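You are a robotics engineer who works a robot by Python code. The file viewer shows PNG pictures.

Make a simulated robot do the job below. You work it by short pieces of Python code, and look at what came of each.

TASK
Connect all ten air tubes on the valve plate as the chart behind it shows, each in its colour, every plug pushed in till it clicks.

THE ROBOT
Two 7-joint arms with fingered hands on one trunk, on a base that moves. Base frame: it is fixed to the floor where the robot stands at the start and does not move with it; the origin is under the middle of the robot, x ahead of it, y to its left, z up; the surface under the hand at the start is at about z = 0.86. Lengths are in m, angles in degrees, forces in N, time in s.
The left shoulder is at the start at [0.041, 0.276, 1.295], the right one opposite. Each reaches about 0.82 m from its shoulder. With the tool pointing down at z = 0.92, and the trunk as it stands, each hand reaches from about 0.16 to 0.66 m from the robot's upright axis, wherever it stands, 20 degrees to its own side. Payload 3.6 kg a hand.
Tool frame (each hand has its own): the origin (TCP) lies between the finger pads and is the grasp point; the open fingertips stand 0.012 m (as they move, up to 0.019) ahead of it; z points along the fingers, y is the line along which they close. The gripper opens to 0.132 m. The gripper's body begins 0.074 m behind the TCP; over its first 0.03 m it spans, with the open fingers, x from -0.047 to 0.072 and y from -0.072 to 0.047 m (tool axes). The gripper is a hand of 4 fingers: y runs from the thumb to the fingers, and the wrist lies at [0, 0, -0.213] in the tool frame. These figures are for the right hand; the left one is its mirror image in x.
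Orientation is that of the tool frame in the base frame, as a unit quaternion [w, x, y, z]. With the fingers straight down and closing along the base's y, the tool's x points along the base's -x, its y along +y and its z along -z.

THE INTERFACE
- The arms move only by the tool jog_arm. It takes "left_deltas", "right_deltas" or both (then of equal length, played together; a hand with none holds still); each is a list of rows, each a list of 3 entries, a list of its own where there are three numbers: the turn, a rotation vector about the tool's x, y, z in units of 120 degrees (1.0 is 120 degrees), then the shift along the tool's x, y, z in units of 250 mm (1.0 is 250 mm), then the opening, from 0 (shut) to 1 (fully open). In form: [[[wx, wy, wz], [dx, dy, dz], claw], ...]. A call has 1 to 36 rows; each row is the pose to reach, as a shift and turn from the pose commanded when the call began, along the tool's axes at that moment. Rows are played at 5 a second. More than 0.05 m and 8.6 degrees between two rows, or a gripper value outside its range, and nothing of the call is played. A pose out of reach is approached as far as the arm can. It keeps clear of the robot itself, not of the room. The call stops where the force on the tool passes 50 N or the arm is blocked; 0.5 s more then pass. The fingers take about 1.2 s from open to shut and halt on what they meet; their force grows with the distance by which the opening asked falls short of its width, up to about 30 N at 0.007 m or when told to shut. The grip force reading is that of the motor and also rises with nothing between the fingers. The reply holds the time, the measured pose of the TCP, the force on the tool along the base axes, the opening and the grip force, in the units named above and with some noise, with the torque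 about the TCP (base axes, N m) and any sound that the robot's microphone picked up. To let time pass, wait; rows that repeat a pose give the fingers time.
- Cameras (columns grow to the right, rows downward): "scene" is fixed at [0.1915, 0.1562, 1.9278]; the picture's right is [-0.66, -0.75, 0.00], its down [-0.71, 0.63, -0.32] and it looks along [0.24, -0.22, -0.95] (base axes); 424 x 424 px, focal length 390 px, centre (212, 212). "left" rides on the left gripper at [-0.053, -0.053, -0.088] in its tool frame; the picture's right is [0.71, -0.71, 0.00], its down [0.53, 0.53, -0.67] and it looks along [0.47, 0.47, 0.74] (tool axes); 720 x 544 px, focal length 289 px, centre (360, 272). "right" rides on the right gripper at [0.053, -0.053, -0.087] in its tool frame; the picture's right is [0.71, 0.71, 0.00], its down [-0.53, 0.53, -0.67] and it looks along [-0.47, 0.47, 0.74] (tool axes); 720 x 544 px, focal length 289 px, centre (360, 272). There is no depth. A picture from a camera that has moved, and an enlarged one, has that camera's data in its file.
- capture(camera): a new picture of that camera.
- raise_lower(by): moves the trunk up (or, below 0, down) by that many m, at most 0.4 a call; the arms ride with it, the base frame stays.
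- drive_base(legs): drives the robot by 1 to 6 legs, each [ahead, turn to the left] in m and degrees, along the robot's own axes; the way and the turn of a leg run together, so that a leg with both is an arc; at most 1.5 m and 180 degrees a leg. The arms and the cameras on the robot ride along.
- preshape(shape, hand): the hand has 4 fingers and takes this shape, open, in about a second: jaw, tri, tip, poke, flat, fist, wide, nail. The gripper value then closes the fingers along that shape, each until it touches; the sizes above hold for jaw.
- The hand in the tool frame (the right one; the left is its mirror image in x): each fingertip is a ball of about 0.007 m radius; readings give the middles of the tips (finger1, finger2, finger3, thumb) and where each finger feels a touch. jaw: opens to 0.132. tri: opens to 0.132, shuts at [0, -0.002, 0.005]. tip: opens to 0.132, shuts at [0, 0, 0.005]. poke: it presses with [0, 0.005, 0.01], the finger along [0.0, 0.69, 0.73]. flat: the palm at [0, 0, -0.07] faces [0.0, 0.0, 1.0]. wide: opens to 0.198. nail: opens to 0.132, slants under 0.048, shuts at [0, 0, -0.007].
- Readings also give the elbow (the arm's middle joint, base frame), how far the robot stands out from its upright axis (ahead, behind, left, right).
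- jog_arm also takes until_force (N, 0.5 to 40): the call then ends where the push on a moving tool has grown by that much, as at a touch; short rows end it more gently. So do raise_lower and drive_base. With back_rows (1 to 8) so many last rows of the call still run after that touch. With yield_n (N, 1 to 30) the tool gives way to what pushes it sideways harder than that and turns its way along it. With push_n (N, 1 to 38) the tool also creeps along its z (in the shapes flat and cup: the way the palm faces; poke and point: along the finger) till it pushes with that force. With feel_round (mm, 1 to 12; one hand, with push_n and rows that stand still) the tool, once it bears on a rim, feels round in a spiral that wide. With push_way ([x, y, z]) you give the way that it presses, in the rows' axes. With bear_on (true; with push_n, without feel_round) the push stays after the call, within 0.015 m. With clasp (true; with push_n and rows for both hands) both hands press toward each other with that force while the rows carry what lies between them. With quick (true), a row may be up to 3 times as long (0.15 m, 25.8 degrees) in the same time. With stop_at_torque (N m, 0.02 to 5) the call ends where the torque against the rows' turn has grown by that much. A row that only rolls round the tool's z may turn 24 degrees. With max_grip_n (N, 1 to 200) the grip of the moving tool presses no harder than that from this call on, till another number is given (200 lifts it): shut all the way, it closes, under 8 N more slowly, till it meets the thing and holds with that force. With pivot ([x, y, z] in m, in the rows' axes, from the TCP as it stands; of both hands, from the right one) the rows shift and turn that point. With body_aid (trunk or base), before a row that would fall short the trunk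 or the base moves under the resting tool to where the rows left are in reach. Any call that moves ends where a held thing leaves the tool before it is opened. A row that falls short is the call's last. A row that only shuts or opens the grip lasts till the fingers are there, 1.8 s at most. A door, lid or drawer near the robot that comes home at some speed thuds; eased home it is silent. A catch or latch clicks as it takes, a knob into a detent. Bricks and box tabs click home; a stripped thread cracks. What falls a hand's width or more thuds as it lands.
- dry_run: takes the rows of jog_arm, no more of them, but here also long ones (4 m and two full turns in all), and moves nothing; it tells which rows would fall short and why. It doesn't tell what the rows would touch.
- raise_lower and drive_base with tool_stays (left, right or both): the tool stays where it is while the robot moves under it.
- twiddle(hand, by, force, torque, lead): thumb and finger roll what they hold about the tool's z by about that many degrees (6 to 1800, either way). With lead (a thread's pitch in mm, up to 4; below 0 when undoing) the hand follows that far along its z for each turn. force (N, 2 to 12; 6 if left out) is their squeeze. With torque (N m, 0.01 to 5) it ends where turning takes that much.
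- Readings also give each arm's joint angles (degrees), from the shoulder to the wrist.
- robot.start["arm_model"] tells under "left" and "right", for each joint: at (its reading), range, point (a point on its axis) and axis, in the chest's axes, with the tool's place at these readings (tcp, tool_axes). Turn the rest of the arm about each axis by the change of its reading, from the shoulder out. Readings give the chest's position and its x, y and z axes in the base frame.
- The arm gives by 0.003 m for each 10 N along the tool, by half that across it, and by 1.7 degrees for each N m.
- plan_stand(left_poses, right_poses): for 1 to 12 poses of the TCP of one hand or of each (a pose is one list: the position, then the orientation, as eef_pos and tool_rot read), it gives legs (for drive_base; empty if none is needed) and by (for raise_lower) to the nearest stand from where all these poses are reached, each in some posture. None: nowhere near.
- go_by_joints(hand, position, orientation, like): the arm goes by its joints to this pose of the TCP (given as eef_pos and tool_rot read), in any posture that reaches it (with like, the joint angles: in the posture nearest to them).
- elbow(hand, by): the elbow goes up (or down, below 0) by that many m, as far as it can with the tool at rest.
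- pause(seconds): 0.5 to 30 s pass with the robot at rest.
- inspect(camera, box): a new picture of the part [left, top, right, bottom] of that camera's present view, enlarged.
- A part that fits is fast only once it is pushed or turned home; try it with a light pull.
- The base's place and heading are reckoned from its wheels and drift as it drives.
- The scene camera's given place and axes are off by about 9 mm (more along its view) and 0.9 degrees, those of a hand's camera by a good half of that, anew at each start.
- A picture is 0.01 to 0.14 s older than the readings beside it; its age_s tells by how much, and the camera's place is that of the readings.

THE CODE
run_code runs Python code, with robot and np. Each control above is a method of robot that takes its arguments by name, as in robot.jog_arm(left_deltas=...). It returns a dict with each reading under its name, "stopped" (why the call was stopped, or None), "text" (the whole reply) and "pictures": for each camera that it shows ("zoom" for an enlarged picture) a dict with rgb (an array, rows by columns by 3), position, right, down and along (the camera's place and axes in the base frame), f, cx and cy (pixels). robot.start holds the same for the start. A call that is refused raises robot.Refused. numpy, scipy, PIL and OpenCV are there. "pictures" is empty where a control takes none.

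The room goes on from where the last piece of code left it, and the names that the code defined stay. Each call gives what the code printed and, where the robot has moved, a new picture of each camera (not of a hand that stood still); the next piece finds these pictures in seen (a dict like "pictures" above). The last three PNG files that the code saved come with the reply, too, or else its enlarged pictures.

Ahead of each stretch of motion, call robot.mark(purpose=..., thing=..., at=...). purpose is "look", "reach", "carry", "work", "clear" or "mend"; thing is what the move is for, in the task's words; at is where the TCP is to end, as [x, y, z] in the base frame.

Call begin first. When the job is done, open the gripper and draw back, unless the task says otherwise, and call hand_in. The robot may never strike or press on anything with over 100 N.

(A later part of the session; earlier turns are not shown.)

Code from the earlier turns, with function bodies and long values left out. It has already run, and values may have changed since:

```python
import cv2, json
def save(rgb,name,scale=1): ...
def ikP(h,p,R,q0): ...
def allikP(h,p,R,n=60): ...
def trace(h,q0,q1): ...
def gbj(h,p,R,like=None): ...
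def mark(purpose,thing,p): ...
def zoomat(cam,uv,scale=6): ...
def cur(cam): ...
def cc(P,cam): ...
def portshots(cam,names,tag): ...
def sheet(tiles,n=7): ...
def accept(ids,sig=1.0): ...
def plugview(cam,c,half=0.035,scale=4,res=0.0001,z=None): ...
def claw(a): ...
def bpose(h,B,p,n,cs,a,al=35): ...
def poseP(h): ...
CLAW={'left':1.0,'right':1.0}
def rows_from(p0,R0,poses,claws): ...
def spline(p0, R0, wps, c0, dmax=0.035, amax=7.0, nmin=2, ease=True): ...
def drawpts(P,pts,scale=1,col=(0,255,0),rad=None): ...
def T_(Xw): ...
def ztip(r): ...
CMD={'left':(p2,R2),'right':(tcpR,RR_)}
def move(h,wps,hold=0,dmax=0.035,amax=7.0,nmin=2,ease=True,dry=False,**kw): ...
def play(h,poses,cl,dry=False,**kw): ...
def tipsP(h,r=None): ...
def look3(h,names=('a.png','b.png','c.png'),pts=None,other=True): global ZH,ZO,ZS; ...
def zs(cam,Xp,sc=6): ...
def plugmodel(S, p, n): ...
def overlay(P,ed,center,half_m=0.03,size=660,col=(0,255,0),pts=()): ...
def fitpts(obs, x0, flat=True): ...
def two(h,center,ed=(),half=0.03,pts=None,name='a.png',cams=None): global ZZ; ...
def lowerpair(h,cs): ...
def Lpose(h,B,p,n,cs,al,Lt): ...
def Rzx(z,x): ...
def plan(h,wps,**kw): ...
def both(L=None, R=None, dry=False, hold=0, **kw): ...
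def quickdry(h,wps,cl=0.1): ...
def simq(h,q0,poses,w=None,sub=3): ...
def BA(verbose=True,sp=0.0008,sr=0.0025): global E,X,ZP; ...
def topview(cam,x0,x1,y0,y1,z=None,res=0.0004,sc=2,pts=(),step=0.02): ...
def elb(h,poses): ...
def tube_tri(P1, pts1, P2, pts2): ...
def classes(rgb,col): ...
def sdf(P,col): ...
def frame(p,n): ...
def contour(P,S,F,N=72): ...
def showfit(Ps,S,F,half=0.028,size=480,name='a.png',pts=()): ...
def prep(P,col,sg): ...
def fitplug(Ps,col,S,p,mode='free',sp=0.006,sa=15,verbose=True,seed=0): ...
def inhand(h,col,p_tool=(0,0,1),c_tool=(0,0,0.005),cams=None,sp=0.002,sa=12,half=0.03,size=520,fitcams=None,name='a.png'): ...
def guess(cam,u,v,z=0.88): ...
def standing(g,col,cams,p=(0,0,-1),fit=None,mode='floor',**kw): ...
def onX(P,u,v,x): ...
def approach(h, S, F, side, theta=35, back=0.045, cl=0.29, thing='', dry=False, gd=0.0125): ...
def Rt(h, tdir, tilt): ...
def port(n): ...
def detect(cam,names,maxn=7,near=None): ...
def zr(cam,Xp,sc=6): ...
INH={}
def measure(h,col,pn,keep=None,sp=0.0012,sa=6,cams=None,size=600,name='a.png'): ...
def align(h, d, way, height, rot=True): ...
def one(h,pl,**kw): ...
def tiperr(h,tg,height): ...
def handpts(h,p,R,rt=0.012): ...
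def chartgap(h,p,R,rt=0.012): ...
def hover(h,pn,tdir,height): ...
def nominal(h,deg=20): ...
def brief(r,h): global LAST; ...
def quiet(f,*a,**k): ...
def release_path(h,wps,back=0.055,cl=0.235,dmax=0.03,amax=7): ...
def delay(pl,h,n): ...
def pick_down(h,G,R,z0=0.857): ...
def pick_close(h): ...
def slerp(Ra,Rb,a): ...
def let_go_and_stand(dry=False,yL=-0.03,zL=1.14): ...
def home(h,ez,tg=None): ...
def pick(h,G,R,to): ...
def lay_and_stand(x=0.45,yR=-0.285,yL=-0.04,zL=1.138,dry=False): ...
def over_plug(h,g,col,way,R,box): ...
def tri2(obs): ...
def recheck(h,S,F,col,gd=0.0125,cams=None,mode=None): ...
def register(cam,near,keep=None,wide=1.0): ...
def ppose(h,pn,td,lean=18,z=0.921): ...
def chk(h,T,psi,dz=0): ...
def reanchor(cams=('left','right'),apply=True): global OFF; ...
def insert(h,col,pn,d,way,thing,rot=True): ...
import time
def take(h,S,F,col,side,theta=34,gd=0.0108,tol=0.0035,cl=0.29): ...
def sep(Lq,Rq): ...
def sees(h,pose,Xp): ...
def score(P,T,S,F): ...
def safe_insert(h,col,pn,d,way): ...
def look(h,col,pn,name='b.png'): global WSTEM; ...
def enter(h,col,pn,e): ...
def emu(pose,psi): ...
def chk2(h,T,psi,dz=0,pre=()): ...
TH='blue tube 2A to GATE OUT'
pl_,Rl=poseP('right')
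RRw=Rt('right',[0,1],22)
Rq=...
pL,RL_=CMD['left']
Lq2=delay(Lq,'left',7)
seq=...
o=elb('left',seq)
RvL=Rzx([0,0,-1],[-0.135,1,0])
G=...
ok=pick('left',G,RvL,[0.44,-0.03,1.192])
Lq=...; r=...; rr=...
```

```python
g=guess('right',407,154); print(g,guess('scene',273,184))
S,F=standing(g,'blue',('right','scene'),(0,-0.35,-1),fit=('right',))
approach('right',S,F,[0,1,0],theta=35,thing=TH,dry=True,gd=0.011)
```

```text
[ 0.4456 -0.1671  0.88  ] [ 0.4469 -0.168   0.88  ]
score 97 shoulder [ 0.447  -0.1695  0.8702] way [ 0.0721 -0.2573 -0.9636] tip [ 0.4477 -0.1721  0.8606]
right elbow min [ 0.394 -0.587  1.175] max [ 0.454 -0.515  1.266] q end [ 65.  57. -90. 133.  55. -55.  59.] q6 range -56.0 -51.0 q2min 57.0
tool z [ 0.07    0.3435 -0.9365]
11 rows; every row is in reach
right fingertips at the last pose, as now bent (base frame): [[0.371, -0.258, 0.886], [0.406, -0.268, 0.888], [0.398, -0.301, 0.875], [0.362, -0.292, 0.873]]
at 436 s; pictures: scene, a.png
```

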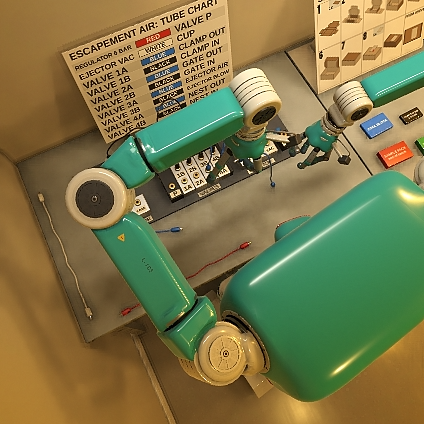

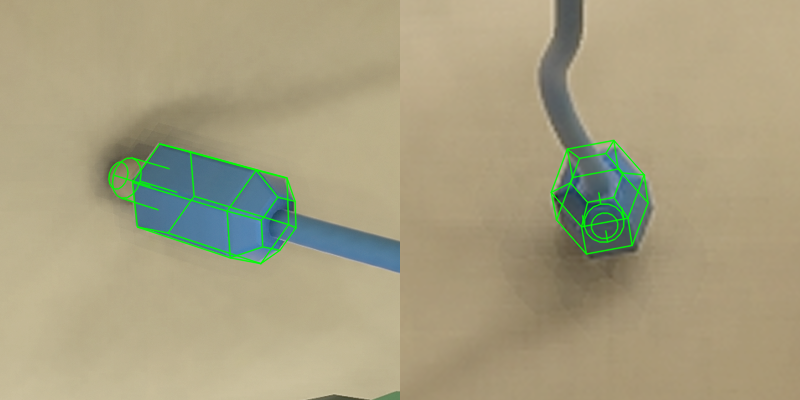

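```python
def lay_and_stand_L(x=0.425,yL=0.035,yR=-0.205,zR=1.135,RA=None):
    CMD['left']=poseP('left'); CMD['right']=poseP('right'); pR,RR=CMD['right']; pL,RL_=CMD['left']
    RA=RL_ if RA is None else RA
    Lq=plan('left',[(np.array([x,0.3*pL[1]+0.7*yL,1.06]),RA,0),(np.array([x,yL,0.91]),RA,0),(np.array([x,yL,0.870]),RA,0)],dmax=0.026,amax=5)
    Rq=plan('right',[(pR+[0,0,0.03],RR,0),(np.array([x+0.01,yR,0.97]),Rt('right',[0,1],22),0)],dmax=0.009,amax=5)
    elb('left',Lq[0]); rr=both(L=Lq,R=Rq,dry=True)
    if 'every row' not in rr['text']: return
    mark('carry',TH,[x,yL,0.870]); r=both(L=Lq,R=Rq)
    if r['stopped']: return
    CMD['right']=poseP('right'); pL,RL_=CMD['left']=poseP('left')
    RLw=Rt('left',[0,-1],22); c0=CLAW['left']; CLAW['left']=0.2
    a=plan('left',[(pL+[0,0.0,0.035],RL_,0.25),(np.array([x+0.01,yR+0.22,0.99]),RLw,1.0)],dmax=0.02,amax=7); CLAW['left']=c0
    Lq=([(pL,RL_)]*2+a[0],[0.2,0.2]+a[1])
    Rq=delay(plan('right',[(np.array([x+0.01,yR,zR]),Rt('right',[0,1],0),0)],dmax=0.022,amax=5),'right',5)
    o=elb('left',Lq[0]); rr=both(L=Lq,R=Rq,dry=True)
    if 'every row' not in rr['text'] or max(a_[1][1] for a_ in o)>0.42: return
    mark('reach',TH,[x+0.01,yR+0.15,0.885]); r=both(L=Lq,R=Rq)
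    r=robot.preshape(shape='jaw',hand='left'); brief(r,'left'); CLAW['left']=1
ok=take('right',S,F,'blue',[0,1,0],theta=35,gd=0.011); print(ok)
if ok: lay_and_stand_L()
```

```text
right elbow min [ 0.394 -0.587  1.175] max [ 0.454 -0.515  1.266] q end [ 65.  57. -90. 133.  55. -55.  59.] q6 range -56.0 -51.0 q2min 57.0
tool z [ 0.07    0.3435 -0.9365]
11 rows; every row is in reach
right fingertips at the last pose, as now bent (base frame): [[0.371, -0.258, 0.886], [0.406, -0.268, 0.888], [0.398, -0.301, 0.875], [0.362, -0.292, 0.873]]
t 438.9 
  right [ 0.445 -0.169  0.885] F [0.1 0.4 0.7] w 0.037 grip 0.1 q [65, 58, -88, 134, 55, -57, 59] elb [ 0.46 -0.52  1.17]
  right err mm [-0.9  0.7 -1.2] deg [ 0.12  0.05 -0.2 ]
[[0.0266, 0.0001, 0.0051], [-0.0004, 0.0256, 0.006], [-0.0269, -0.0006, 0.0052], [0.0001, -0.0263, 0.0053]]
score 92 shoulder [ 0.4462 -0.1685  0.8702] way [ 0.1198 -0.2058 -0.9712] tip [ 0.4474 -0.1706  0.8605]
grasp point in tool [ 0.3 -0.1  3.7] angle 32.2
t 440.7 
  right [ 0.444 -0.169  0.886] F [-0.8  0.7  1. ] w 0.0183 grip 12.8 q [65, 58, -88, 134, 55, -57, 59] elb [ 0.46 -0.52  1.17]
  right err mm [-0.9  0.6 -0.9] deg [ 0.12  0.02 -0.2 ]
[[0.0105, -0.0002, 0.0021], [0.0003, 0.0099, 0.0025], [-0.0113, 0.0004, 0.0024], [0.0002, -0.0124, 0.0021]] [[0.0072, 0.0008, 0.0014], [0.0002, 0.0052, 0.0018], [-0.0068, -0.0015, 0.0045], [-0.0008, -0.0078, 0.004]]
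True
left elbow min [0.407 0.259 1.156] max [0.419 0.319 1.34 ] q end [ 73.  30. -89. 113.  70. -77. 100.] q6 range -99.0 -77.0 q2min 30.0
15 rows; every row is in reach
left fingertips at the last pose, as now bent (base frame): [[0.409, -0.167, 0.871], [0.433, -0.083, 0.878], [0.432, -0.001, 0.868], [0.409, -0.079, 0.878]]
right fingertips at the last pose, as now bent (base frame): [[0.358, -0.305, 0.972], [0.373, -0.309, 0.971], [0.37, -0.322, 0.965], [0.354, -0.319, 0.965]]
t 444.2 
  left [0.429 0.034 0.87 ] F [0.5 0.1 0.1] w 0.0125 grip 5.2 q [74, 31, -88, 114, 71, -78, 100] elb [0.41 0.31 1.16]
  right [ 0.435 -0.205  0.972] F [0.1 0.7 0.2] w 0.018 grip 13.2 q [74, 73, -84, 142, 78, -54, 49] elb [ 0.42 -0.56  1.25]
  left err mm [ 3.1 -1.9  0.4] deg [-0.06  0.01 -0.06]
  right err mm [0.7 0.4 1.5] deg [-0.   -0.26  0.1 ]
left elbow min [0.384 0.312 1.157] max [0.411 0.378 1.216] q end [ 77.  46. -76. 124.  85. -64.  40.] q6 range -79.0 -64.0 q2min 30.0
15 rows; every row is in reach
left fingertips at the last pose, as now bent (base frame): [[0.349, -0.137, 1.014], [0.429, -0.106, 1.0], [0.492, -0.065, 0.966], [0.418, -0.087, 0.993]]
right fingertips at the last pose, as now bent (base frame): [[0.359, -0.305, 1.132], [0.373, -0.31, 1.132], [0.369, -0.324, 1.132], [0.353, -0.321, 1.132]]
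t 448.3 
  left [0.435 0.017 0.989] F [0.2 0.2 0. ] w 0.1323 grip 0.0 q [78, 46, -75, 125, 86, -64, 40] elb [0.38 0.38 1.21]
  right [ 0.435 -0.205  1.136] F [0.9 0.  0.3] w 0.0184 grip 12.9 q [105, 65, -74, 132, 116, -86, 52] elb [ 0.44 -0.49  1.36]
  left err mm [-0.6  1.2 -1.9] deg [-0.33 -0.1   0.14]
  right err mm [-0.6  0.6  1.4] deg [-0.14  0.32 -0.05]
t 449.3 
  left [0.435 0.018 0.989] F [-0.2 -0.2  0. ] w 0.1315 grip 0.1 q [78, 47, -75, 125, 86, -64, 40] elb [0.38 0.38 1.21]
at 449 s; pictures: scene, right, left, a.png
```

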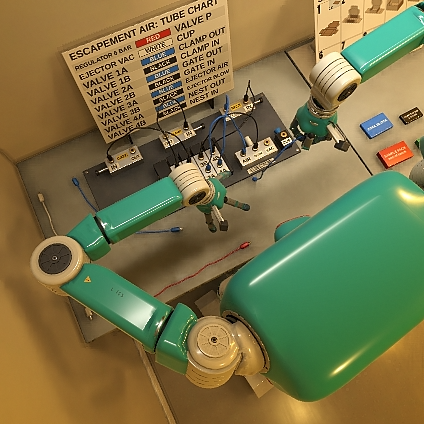

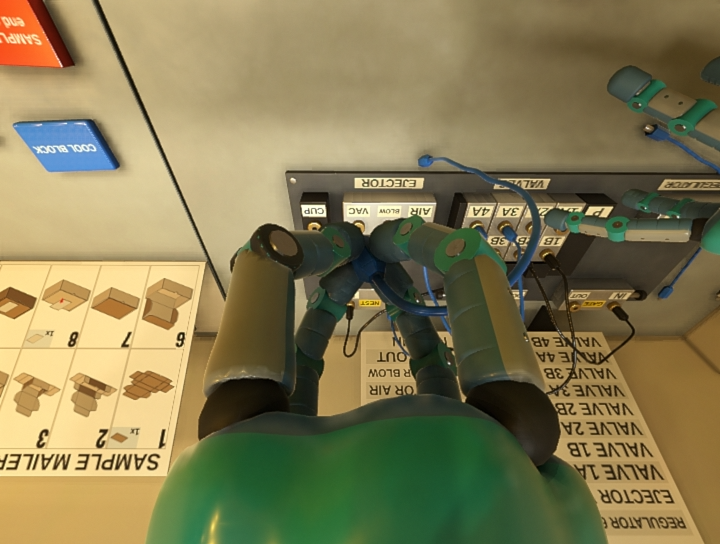

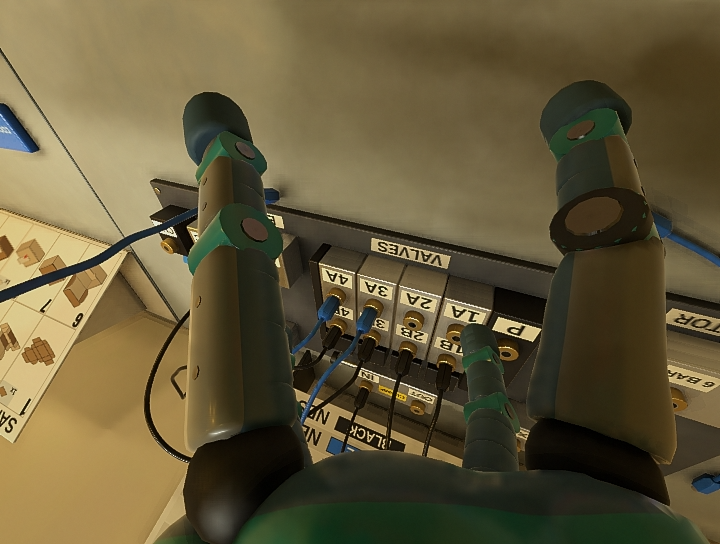

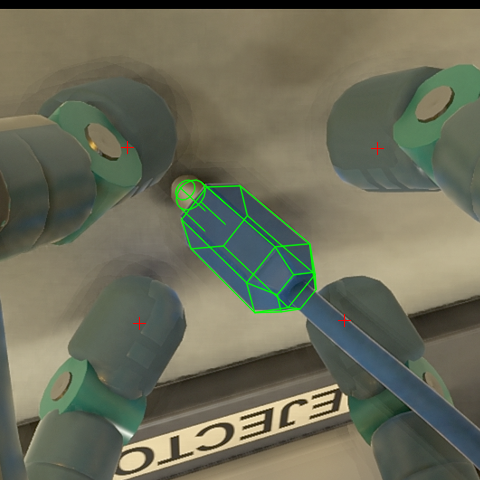

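```python
time.sleep(2.5)
save(np.hstack([cur('left')['rgb'],cur('right')['rgb']]),'a.png')
g=guess('right',426,160); print(g)
save(np.hstack([cv2.resize(zs(c,g,6)['rgb'],(560,424)) for c in ('left','right')]+[zs('scene',g,6)['rgb']]),'b.png')
```

```text
[ 0.4834 -0.1266  0.88  ]
at 449 s; pictures: a.png, b.png
```

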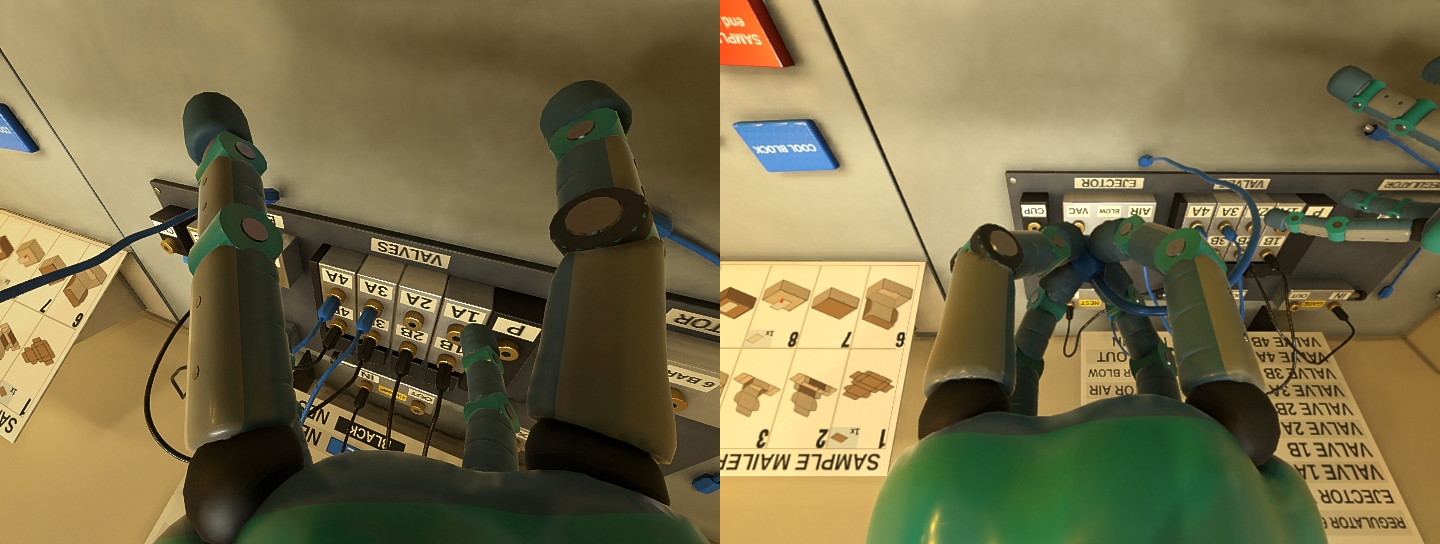

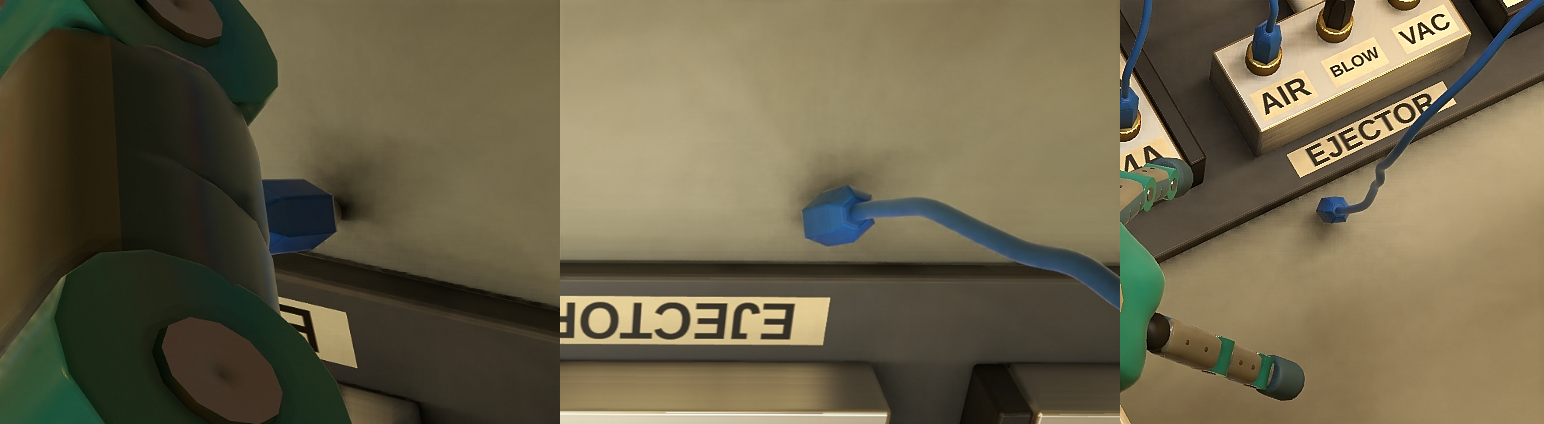

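```python
S,F=standing(g,'blue',('right','left','scene'),(0.4,0.0,-1),fit=('right','left'),sp=0.003,sa=10)
for sd in ([-0.5,-0.85,0],[-0.8,-0.6,0]): approach('left',S,F,sd,theta=31,thing=TH,dry=True,gd=0.011,cl=0.26)
```

```text
score 112 shoulder [ 0.4893 -0.1282  0.8699] way [ 0.4276 -0.1376 -0.8935] tip [ 0.4936 -0.1296  0.861 ]
left elbow min [0.384 0.275 1.125] max [0.409 0.377 1.209] q end [ 70.  22. -86. 100.  62. -43.   8.] q6 range -63.0 -43.0 q2min 22.0
tool z [ 0.1258 -0.571  -0.8112]
16 rows; every row is in reach
left fingertips at the last pose, as now bent (base frame): [[0.363, -0.245, 0.876], [0.424, -0.31, 0.923], [0.505, -0.26, 0.884], [0.441, -0.193, 0.838]]
left elbow min [0.385 0.247 1.141] max [0.422 0.376 1.21 ] q end [ 74.  18. -85.  92.  78. -51. -21.] q6 range -63.0 -51.0 q2min 18.0
tool z [-0.001  -0.457  -0.8895]
17 rows; every row is in reach
left fingertips at the last pose, as now bent (base frame): [[0.369, -0.222, 0.872], [0.401, -0.309, 0.913], [0.498, -0.283, 0.887], [0.463, -0.194, 0.848]]
at 449 s; pictures: scene, a.png
```

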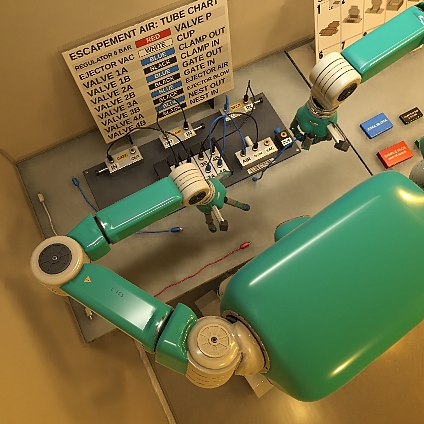

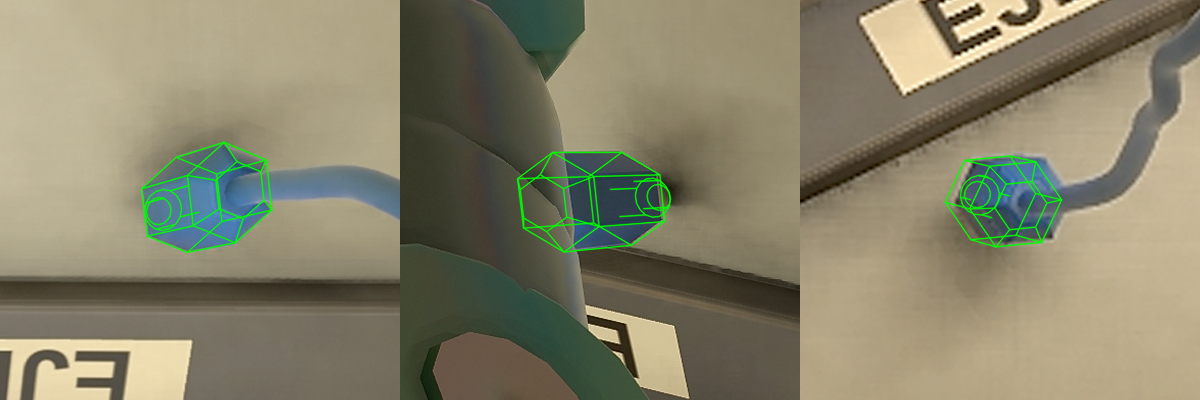

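```python
CMD['right']=poseP('right'); CMD['left']=poseP('left')
Rq=plan('right',[(np.array([0.428,-0.205,1.148]),Rt('right',[-0.33,0.94],0),0)],dmax=0.004,amax=2.5)
Lq=plan('left',[(np.array([0.445,-0.04,0.985]),Rt('left',[-0.2,-1],22),0.29)],dmax=0.008,amax=5)
rr=both(L=Lq,R=Rq,dry=True)
if 'every row' in rr['text']:
    mark('reach',TH,[0.45,-0.125,0.895]); r=both(L=Lq,R=Rq,hold=1); time.sleep(3); save(np.hstack([cur('left')['rgb'],cur('right')['rgb']]),'a.png')
```

```text
10 rows; every row is in reach
left fingertips at the last pose, as now bent (base frame): [[0.351, -0.178, 0.997], [0.441, -0.225, 1.001], [0.484, -0.14, 0.962], [0.393, -0.093, 0.963]]
right fingertips at the last pose, as now bent (base frame): [[0.349, -0.306, 1.144], [0.364, -0.306, 1.144], [0.365, -0.32, 1.144], [0.35, -0.323, 1.144]]
t 452.0 
  left [ 0.445 -0.041  0.985] F [-1.7 -0.4 -0.1] w 0.0383 grip 0.1 q [80, 35, -75, 113, 90, -66, 28] elb [0.41 0.33 1.2 ]
  right [ 0.428 -0.206  1.146] F [-0.1  0.9 -1. ] w 0.0184 grip 12.9 q [104, 65, -70, 133, 118, -88, 34] elb [ 0.45 -0.49  1.36]
  left err mm [-1.3 -1.2 -0.3] deg [ 0.08  0.34 -0.36]
  right err mm [-2.  -0.  -1.7] deg [-0.26  0.09 -0.06]
at 452 s; pictures: scene, right, left, a.png
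```

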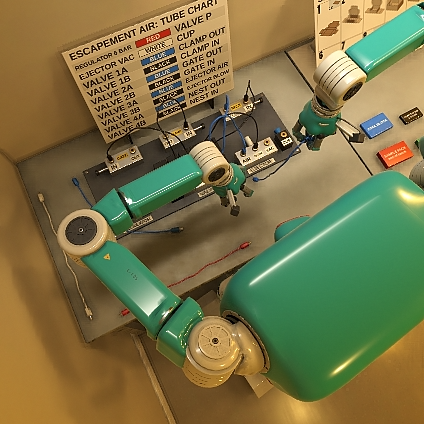

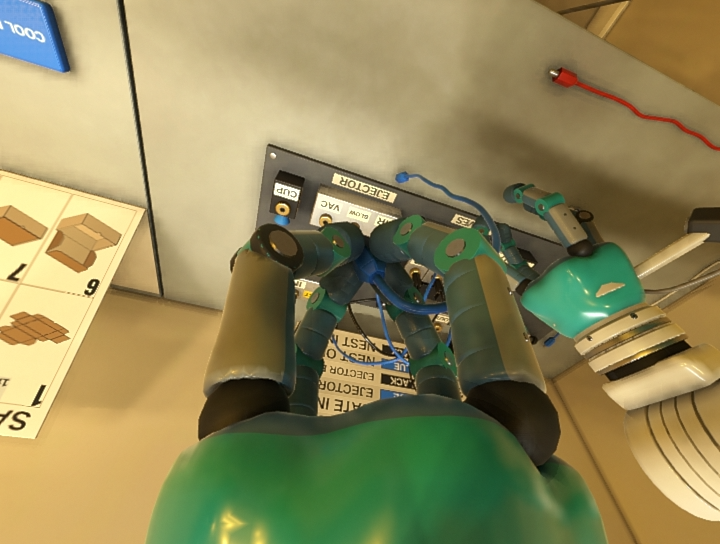

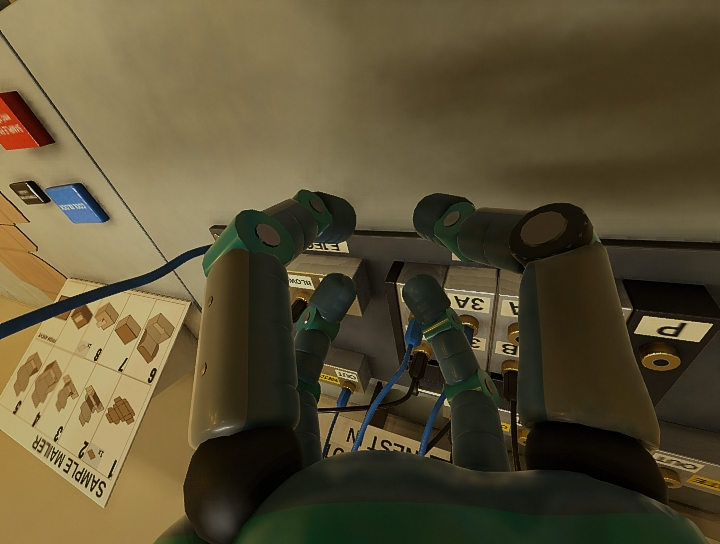

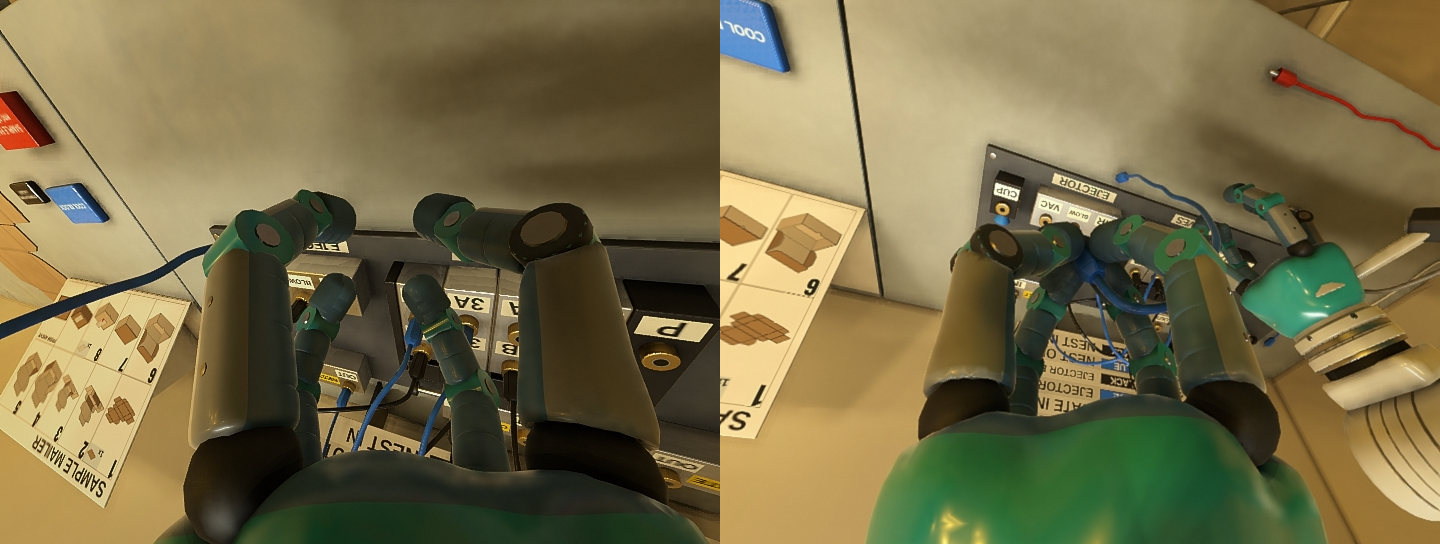

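```python
g=guess('right',403,177); print(g)
S,F=standing(g,'blue',('right','scene'),F[:,0],fit=('right','scene'),sp=0.003,sa=10)
save(robot.inspect(camera='scene',box=[220,100,340,220])['pictures']['zoom']['rgb'],'b.png',1.6)
```

```text
[ 0.4797 -0.1298  0.88  ]
score 117 shoulder [ 0.487  -0.1299  0.8698] way [ 0.4989  0.0376 -0.8658] tip [ 0.492  -0.1295  0.8611]
at 452 s; pictures: a.png, b.png
```

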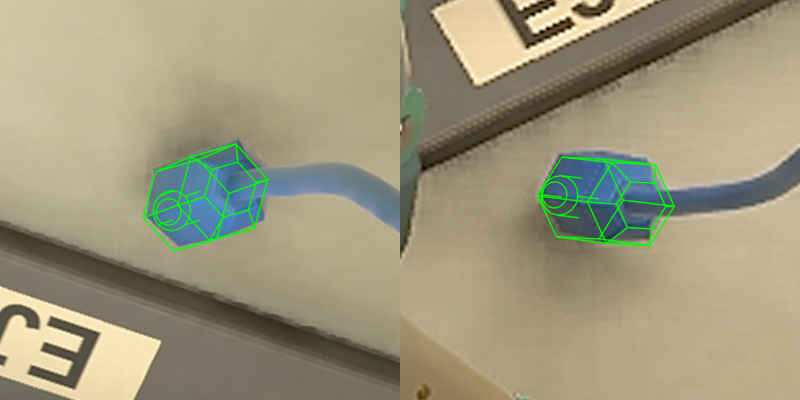

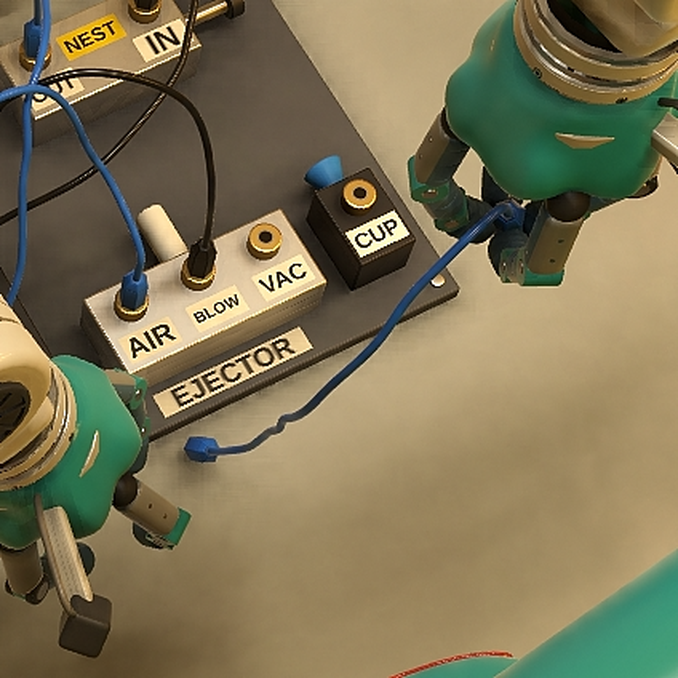

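```python
CMD['right']=poseP('right')
Rq=plan('right',[(np.array([0.432,-0.205,1.167]),Rt('right',[-0.2,0.98],0),0)],dmax=0.004,amax=2.5)
mark('carry',TH,[0.432,-0.205,1.167]); r=both(R=Rq,hold=1); time.sleep(3); save(np.hstack([cur('left')['rgb'],cur('right')['rgb']]),'a.png')
```

```text
t 454.1 
  right [ 0.435 -0.205  1.167] F [ 0.2  0.3 -0.7] w 0.0184 grip 12.8 q [106, 66, -69, 130, 120, -90, 39] elb [ 0.44 -0.5   1.37]
  right err mm [ 1.8 -1.7  0.7] deg [0.2  0.18 0.44]
at 455 s; pictures: scene, right, a.png
```

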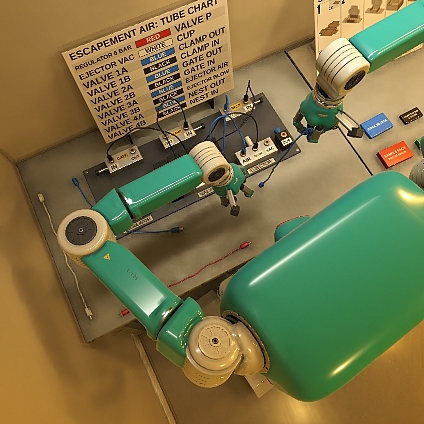

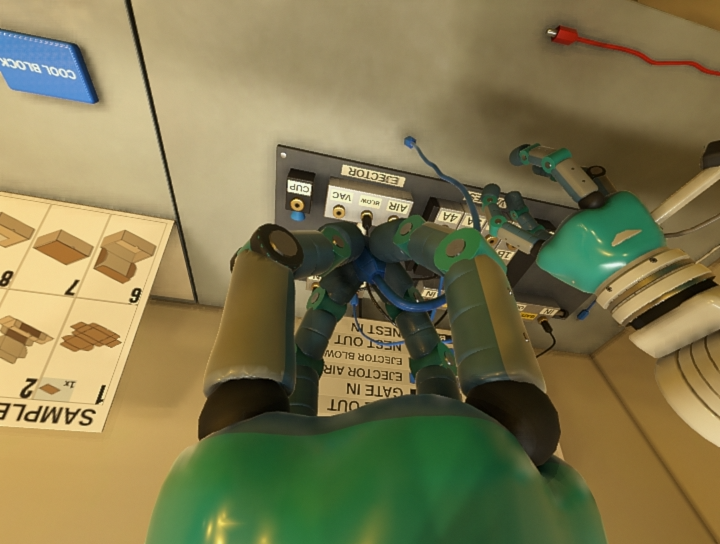

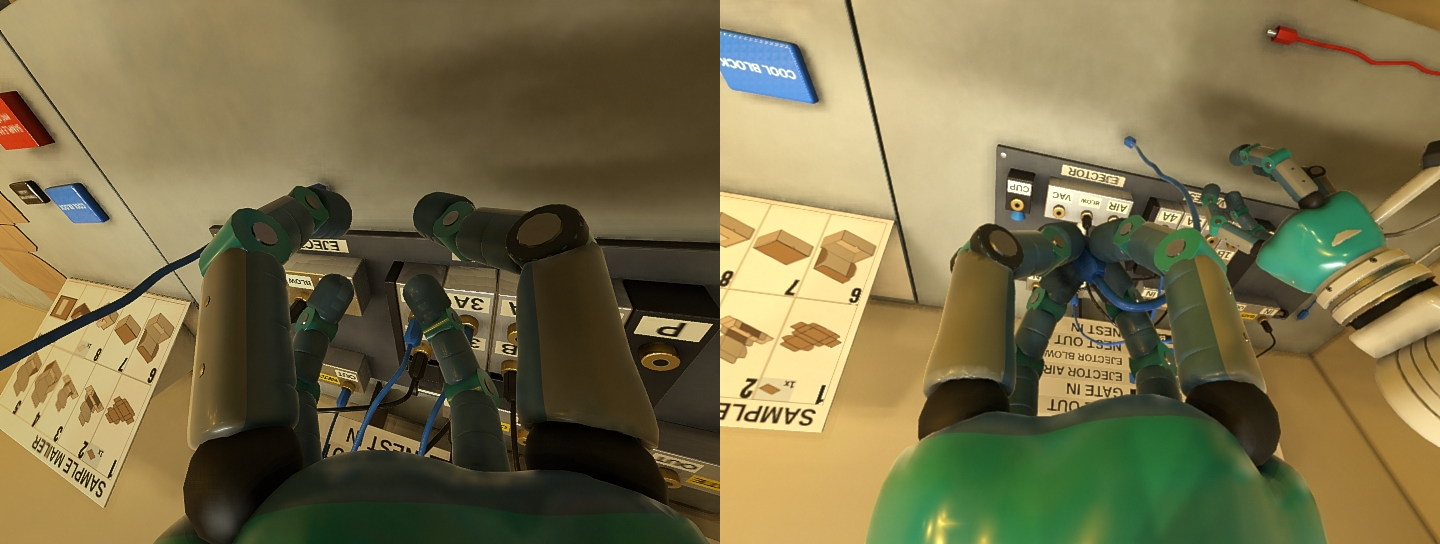

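```python
g=tri2([('right',409,142),('left',317,192)]); print(g,guess('right',409,142,0.885))
S,F=standing(guess('right',409,142,0.885),'blue',('right','left','scene'),(0.1,0,-1),mode='free',sp=0.004,sa=12)
approach('left',S,F,[-0.2,-1,0],theta=32,thing=TH,dry=True,gd=0.0105)
```

```text
[ 0.46   -0.1372  0.8756] [ 0.4578 -0.1393  0.885 ]
score 137 shoulder [ 0.4614 -0.1365  0.8708] way [ 0.2173  0.0209 -0.9759] tip [ 0.4636 -0.1363  0.8611]
left elbow min [0.412 0.256 1.123] max [0.417 0.318 1.2  ] q end [ 70.  18. -85. 101.  62. -51.  33.] q6 range -65.0 -51.0 q2min 18.0
tool z [ 0.0874 -0.5023 -0.8603]
12 rows; every row is in reach
left fingertips at the last pose, as now bent (base frame): [[0.382, -0.26, 0.886], [0.414, -0.275, 0.895], [0.432, -0.248, 0.878], [0.4, -0.232, 0.869]]
at 455 s; pictures: scene, a.png
```

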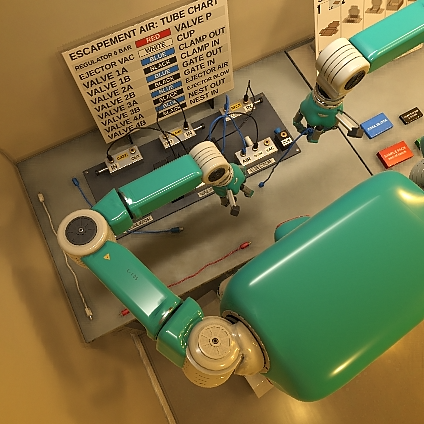

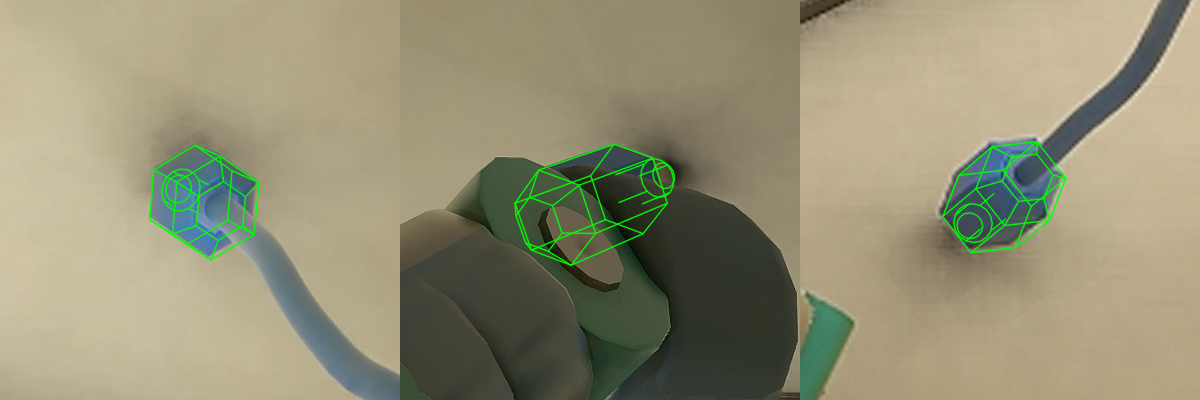

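```python
ok=take('left',S,F,'blue',[-0.25,-0.97,0],theta=31,gd=0.0113,cl=0.26); print(ok)
```

```text
left elbow min [0.414 0.251 1.128] max [0.419 0.317 1.2  ] q end [ 72.  18. -85. 100.  65. -52.  29.] q6 range -65.0 -52.0 q2min 18.0
tool z [ 0.0657 -0.4814 -0.874 ]
12 rows; every row is in reach
left fingertips at the last pose, as now bent (base frame): [[0.382, -0.259, 0.887], [0.413, -0.275, 0.895], [0.433, -0.249, 0.879], [0.401, -0.232, 0.871]]
t 457.6 
  left [ 0.46  -0.132  0.887] F [-1.3 -0.3 -0.1] w 0.0333 grip 0.0 q [73, 19, -84, 101, 66, -53, 30] elb [0.42 0.25 1.13]
  left err mm [-0.7  1.  -0.6] deg [ 0.27 -0.25  0.16]
[[-0.0228, -0.0003, 0.0046], [-0.0002, 0.0229, 0.0048], [0.0227, -0.0001, 0.0051], [-0.0004, -0.024, 0.006]]
score 103 shoulder [ 0.4594 -0.1368  0.8702] way [ 0.2597  0.0033 -0.9657] tip [ 0.462  -0.1368  0.8606]
grasp point in tool [-2.1  0.1  5.5] angle 30.4
t 459.8 
  left [ 0.46  -0.132  0.887] F [ 0.6  0.3 -0.3] w 0.0187 grip 12.7 q [73, 19, -84, 101, 66, -53, 30] elb [0.42 0.25 1.13]
  left err mm [-0.7  1.2 -0.5] deg [ 0.27 -0.24  0.17]
[[-0.0097, -0.0002, 0.0017], [0.0001, 0.0109, 0.0034], [0.011, 0.0, 0.0024], [0.0006, -0.0126, 0.0032]] [[-0.0064, -0.0001, 0.0013], [0.0, 0.007, 0.0016], [0.006, -0.0004, 0.0035], [0.0012, -0.0074, 0.0044]]
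True
at 460 s; pictures: scene, left, a.png
```

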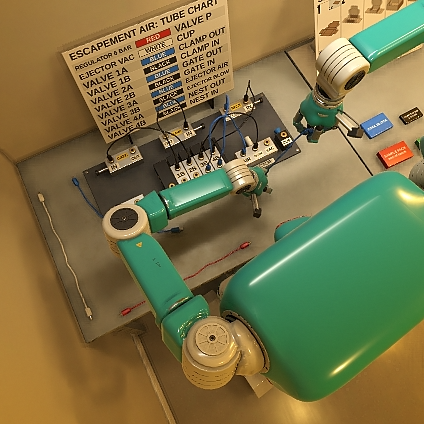

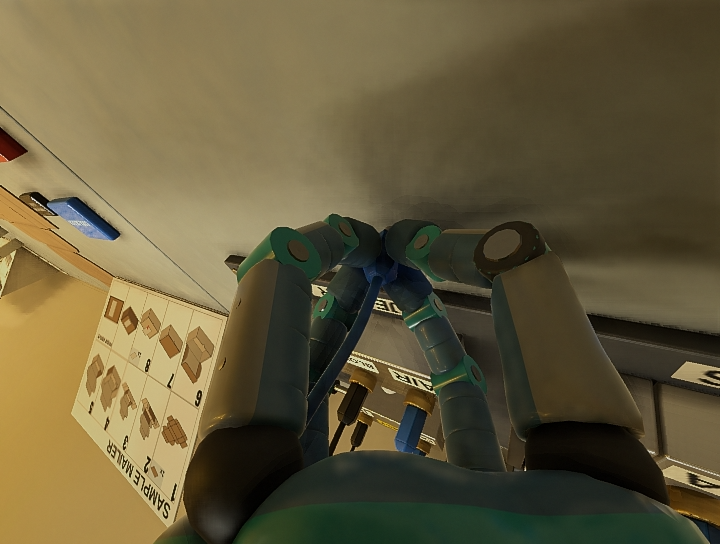

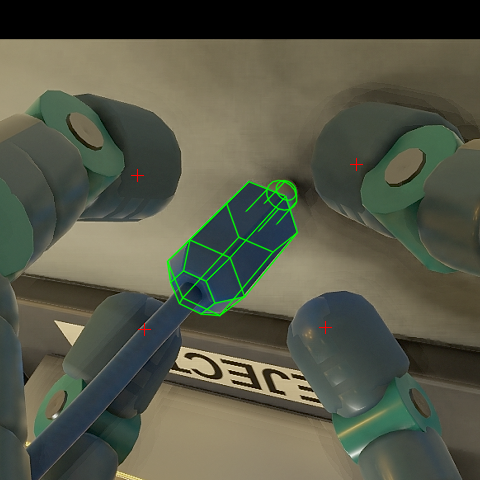

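```python
def inhand(h,col,cams=None,name='a.png'):
    p,R=poseP(h); Ps=[zs(c,p+R@[0,0,0.004],4 if c==h else 6) for c in (cams or (h,))]; best=None
    for deg in (5,12,19,26):
        St,Ft=nominal(h,deg); St=St-0.002*Ft[:,0]
        (S2,F2),txt=quiet(fitplug,Ps,col,p+R@St,R@Ft[:,0],'free',sp=0.001,sa=6); sc=float(txt.split()[1]); print(sc,((S2-p)@R*1000).round(1),(F2[:,0]@R).round(2))
        if best is None or sc>best[0]: best=(sc,S2,F2)
    showfit(Ps,best[1],best[2],0.025,480,name=name); INH[h]=((best[1]-p)@R,R.T@best[2])
inhand('left','blue',('left','right')); inhand('right','blue',name='b.png')
CMD['left']=poseP('left'); CMD['right']=poseP('right')
for a in (0,0.15,0.3,0.45,0.6):
    T=hover('left','GOUT',[a,-1],-0.012); T2=hover('left','GOUT',[a,-1],-0.02)
    print(a,chartgap('left',*T),chartgap('left',*T,rt=0.022),quickdry('left',[(np.array([0.55,0.1,1.1]),T[1]),(T[0]+[0,0,0.12],T[1]),(T[0]+[0,0,0.04],T[1]),T2])[:140])
```

```text
70.0 [ 0.4 -2.6 13.4] [ 0.03 -0.17  0.99]
71.0 [ 2.9 -1.3 13.1] [ 0.18 -0.15  0.97]
73.0 [ 4.7 -2.8 14.6] [ 0.23 -0.18  0.96]
69.0 [ 4.6 -3.  14.4] [ 0.23 -0.19  0.96]
42.0 [-2.8 -3.8 14.5] [-0.25 -0.25  0.94]
47.0 [-2.9 -3.7 14.6] [-0.25 -0.26  0.93]
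49.0 [-3.  -4.  14.4] [-0.25 -0.27  0.93]
49.0 [-3.  -4.1 14.4] [-0.26 -0.28  0.93]
0 0.0063 0.0043 left hand would fall short: row 2, 3, 4 (row 2: the arm is stretched; short by 0.003 m and 0.0 degrees; the last pose is in reach with the t
0.15 0.008 0.006 left hand would fall short: row 4 (row 4: the arm is stretched; short by 0.012 m and 0.0 degrees; the last pose is in reach with the trunk m
0.3 0.0061 0.004 every row is in reach
0.45 0.0051 0.0028 every row is in reach
0.6 0.0047 0.0023 every row is in reach
at 460 s; pictures: scene, a.png, b.png
```

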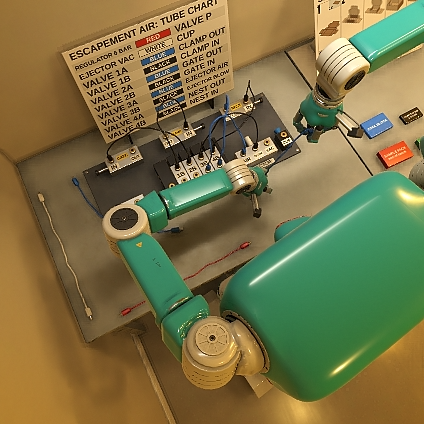

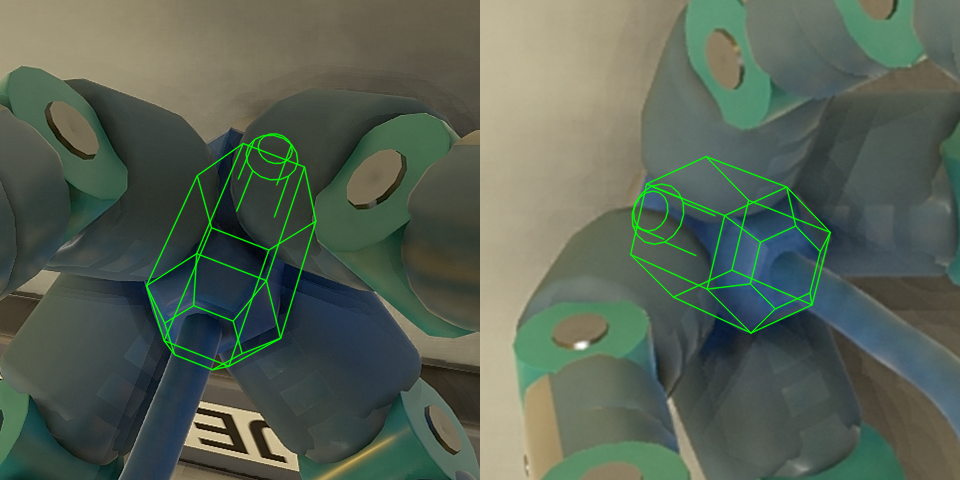

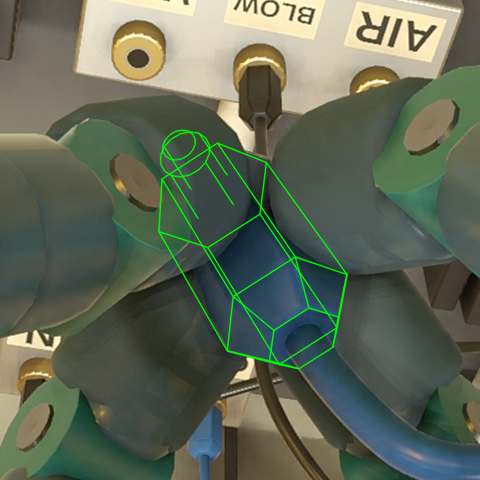

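```python
w=np.array([0.1,-0.19,0.977]); w/=np.linalg.norm(w); INH['left']=(np.array([0.002,-0.0025,0.0145]),frame(w,INH['left'][1][:,2]))
pL,RL_=CMD['left']; pR,RR=CMD['right']
tdL=[0.25,-1]; hp,hR=hover('left','GOUT',tdL,0.04)
Lq=plan('left',[(np.array([0.47,-0.04,0.98]),Rt('left',[0,-1],20),0),(np.array([0.54,0.09,1.075]),Rt('left',[0.1,-1],12),0),(np.array([0.64,0.145,1.105]),hR,0),(np.array([0.705,0.154,1.06]),hR,0),(hp,hR,0)],dmax=0.025,amax=5)
RRo=Rt('right',[0.75,0.66],24)
Rq=plan('right',[(np.array([0.44,-0.20,1.11]),Rt('right',[0.15,1],12),0),(np.array([0.47,-0.09,1.04]),Rt('right',[0.5,0.85],20),0),(np.array([0.515,0.022,1.0]),RRo,0)],dmax=0.015,amax=4)
sep(Lq,Rq); print(hp,len(Lq[0]),len(Rq[0]),sees('right',Rq[0][-1],port('GOUT'))); elb('left',Lq[0]); elb('right',Rq[0]); print(min(chartgap('left',*p) for p in Lq[0])); rr=both(L=Lq,R=Rq,dry=True)
for i in range(0,max(len(Lq[0]),len(Rq[0])),3): print(Lq[0][min(i,len(Lq[0])-1)][0].round(2),Rq[0][min(i,len(Rq[0])-1)][0].round(2))
```

```text
sep 0.209 0.282
[0.7191 0.1561 0.974 ] 26 26 (array([555., 168.]), array([0.439, 0.055, 1.08 ]))
left elbow min [0.379 0.257 1.137] max [0.424 0.382 1.281] q end [ 82.  29. -74.  46.  96. -75.  -7.] q6 range -84.0 -53.0 q2min 19.0
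right elbow min [ 0.428 -0.532  1.254] max [ 0.511 -0.312  1.367] q end [ 92.  26. -84. 108.  67. -70. 118.] q6 range -88.0 -66.0 q2min 26.0
0.023
26 rows; every row is in reach
left fingertips at the last pose, as now bent (base frame): [[0.73, -0.05, 0.975], [0.745, -0.051, 0.975], [0.745, -0.036, 0.972], [0.729, -0.035, 0.97]]
right fingertips at the last pose, as now bent (base frame): [[0.509, -0.107, 1.001], [0.515, -0.121, 1.001], [0.503, -0.126, 0.995], [0.496, -0.113, 0.995]]
[ 0.46 -0.13  0.89] [ 0.43 -0.21  1.16]
[ 0.46 -0.07  0.95] [ 0.44 -0.2   1.13]
[ 0.48 -0.02  1.  ] [ 0.44 -0.2   1.11]
[0.5  0.03 1.04] [ 0.45 -0.17  1.08]
[0.54 0.09 1.07] [ 0.46 -0.13  1.06]
[0.59 0.13 1.1 ] [ 0.47 -0.09  1.04]
[0.66 0.15 1.1 ] [ 0.48 -0.05  1.02]
[0.71 0.15 1.05] [ 0.5  -0.02  1.01]
[0.72 0.16 0.98] [0.51 0.02 1.  ]
at 460 s; pictures: scene
```

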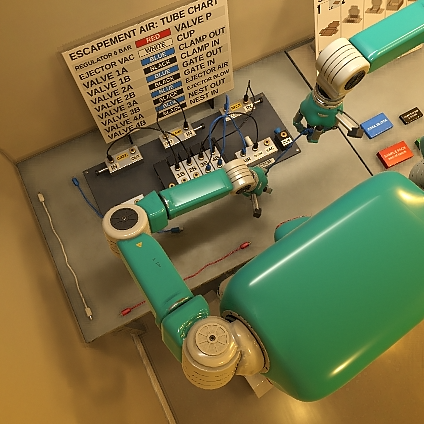

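```python
Rq=plan('right',[(np.array([0.44,-0.20,1.11]),Rt('right',[0.15,1],12),0),(np.array([0.47,-0.09,1.04]),Rt('right',[0.5,0.85],20),0),(np.array([0.515,0.022,1.0]),RRo,0)],dmax=0.02,amax=5.2)
sep(Lq,Rq); rr=both(L=Lq,R=Rq,dry=True)
if 'every row' in rr['text']:
    mark('carry',TH,hp); r=both(L=Lq,R=Rq,hold=1)
    WSTEM=2.0; d,way,S=measure('left','blue','GOUT',sp=0.0018,sa=7)
```

```text
sep 0.171 0.28
26 rows; every row is in reach
left fingertips at the last pose, as now bent (base frame): [[0.73, -0.05, 0.975], [0.745, -0.051, 0.975], [0.745, -0.036, 0.972], [0.729, -0.035, 0.97]]
right fingertips at the last pose, as now bent (base frame): [[0.509, -0.107, 1.001], [0.515, -0.121, 1.001], [0.503, -0.126, 0.995], [0.496, -0.113, 0.995]]
t 465.6 
  left [0.722 0.157 0.976] F [-0.2 -0.2 -0.3] w 0.0187 grip 12.8 q [83, 29, -73, 46, 95, -75, -7] elb [0.43 0.29 1.21]
  right [0.518 0.023 1.001] F [-0.1 -0.4  0.4] w 0.0188 grip 13.2 q [94, 26, -85, 108, 68, -69, 118] elb [ 0.51 -0.31  1.26]
  left err mm [2.3 0.4 2.7] deg [-0.15 -0.27  0.04]
  right err mm [4.5 1.7 2.6] deg [ 0.13 -0.26 -0.01]
left ports ['GOUT', 'COUT'] dv [ 0.2 -0.3  0.9] [-0.    0.01  0.12] res 0.04
right ports ['GOUT', 'P', '1A', '2A', 'CUP'] dv [-2.1  0.3  0.6] [ 0.03 -0.02 -0.03] res 0.06
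score 88 shoulder [0.7263 0.1579 0.9645] way [ 0.1584  0.0393 -0.9866] tip [0.7279 0.1583 0.9546]
tip-port mm [ 8.3  1.9 45.5] lean deg [9.1 2.3] in tool [ 4.5  1.  11.4] [ 0.213 -0.077  0.974]
at 466 s; pictures: scene, right, left, a.png
```

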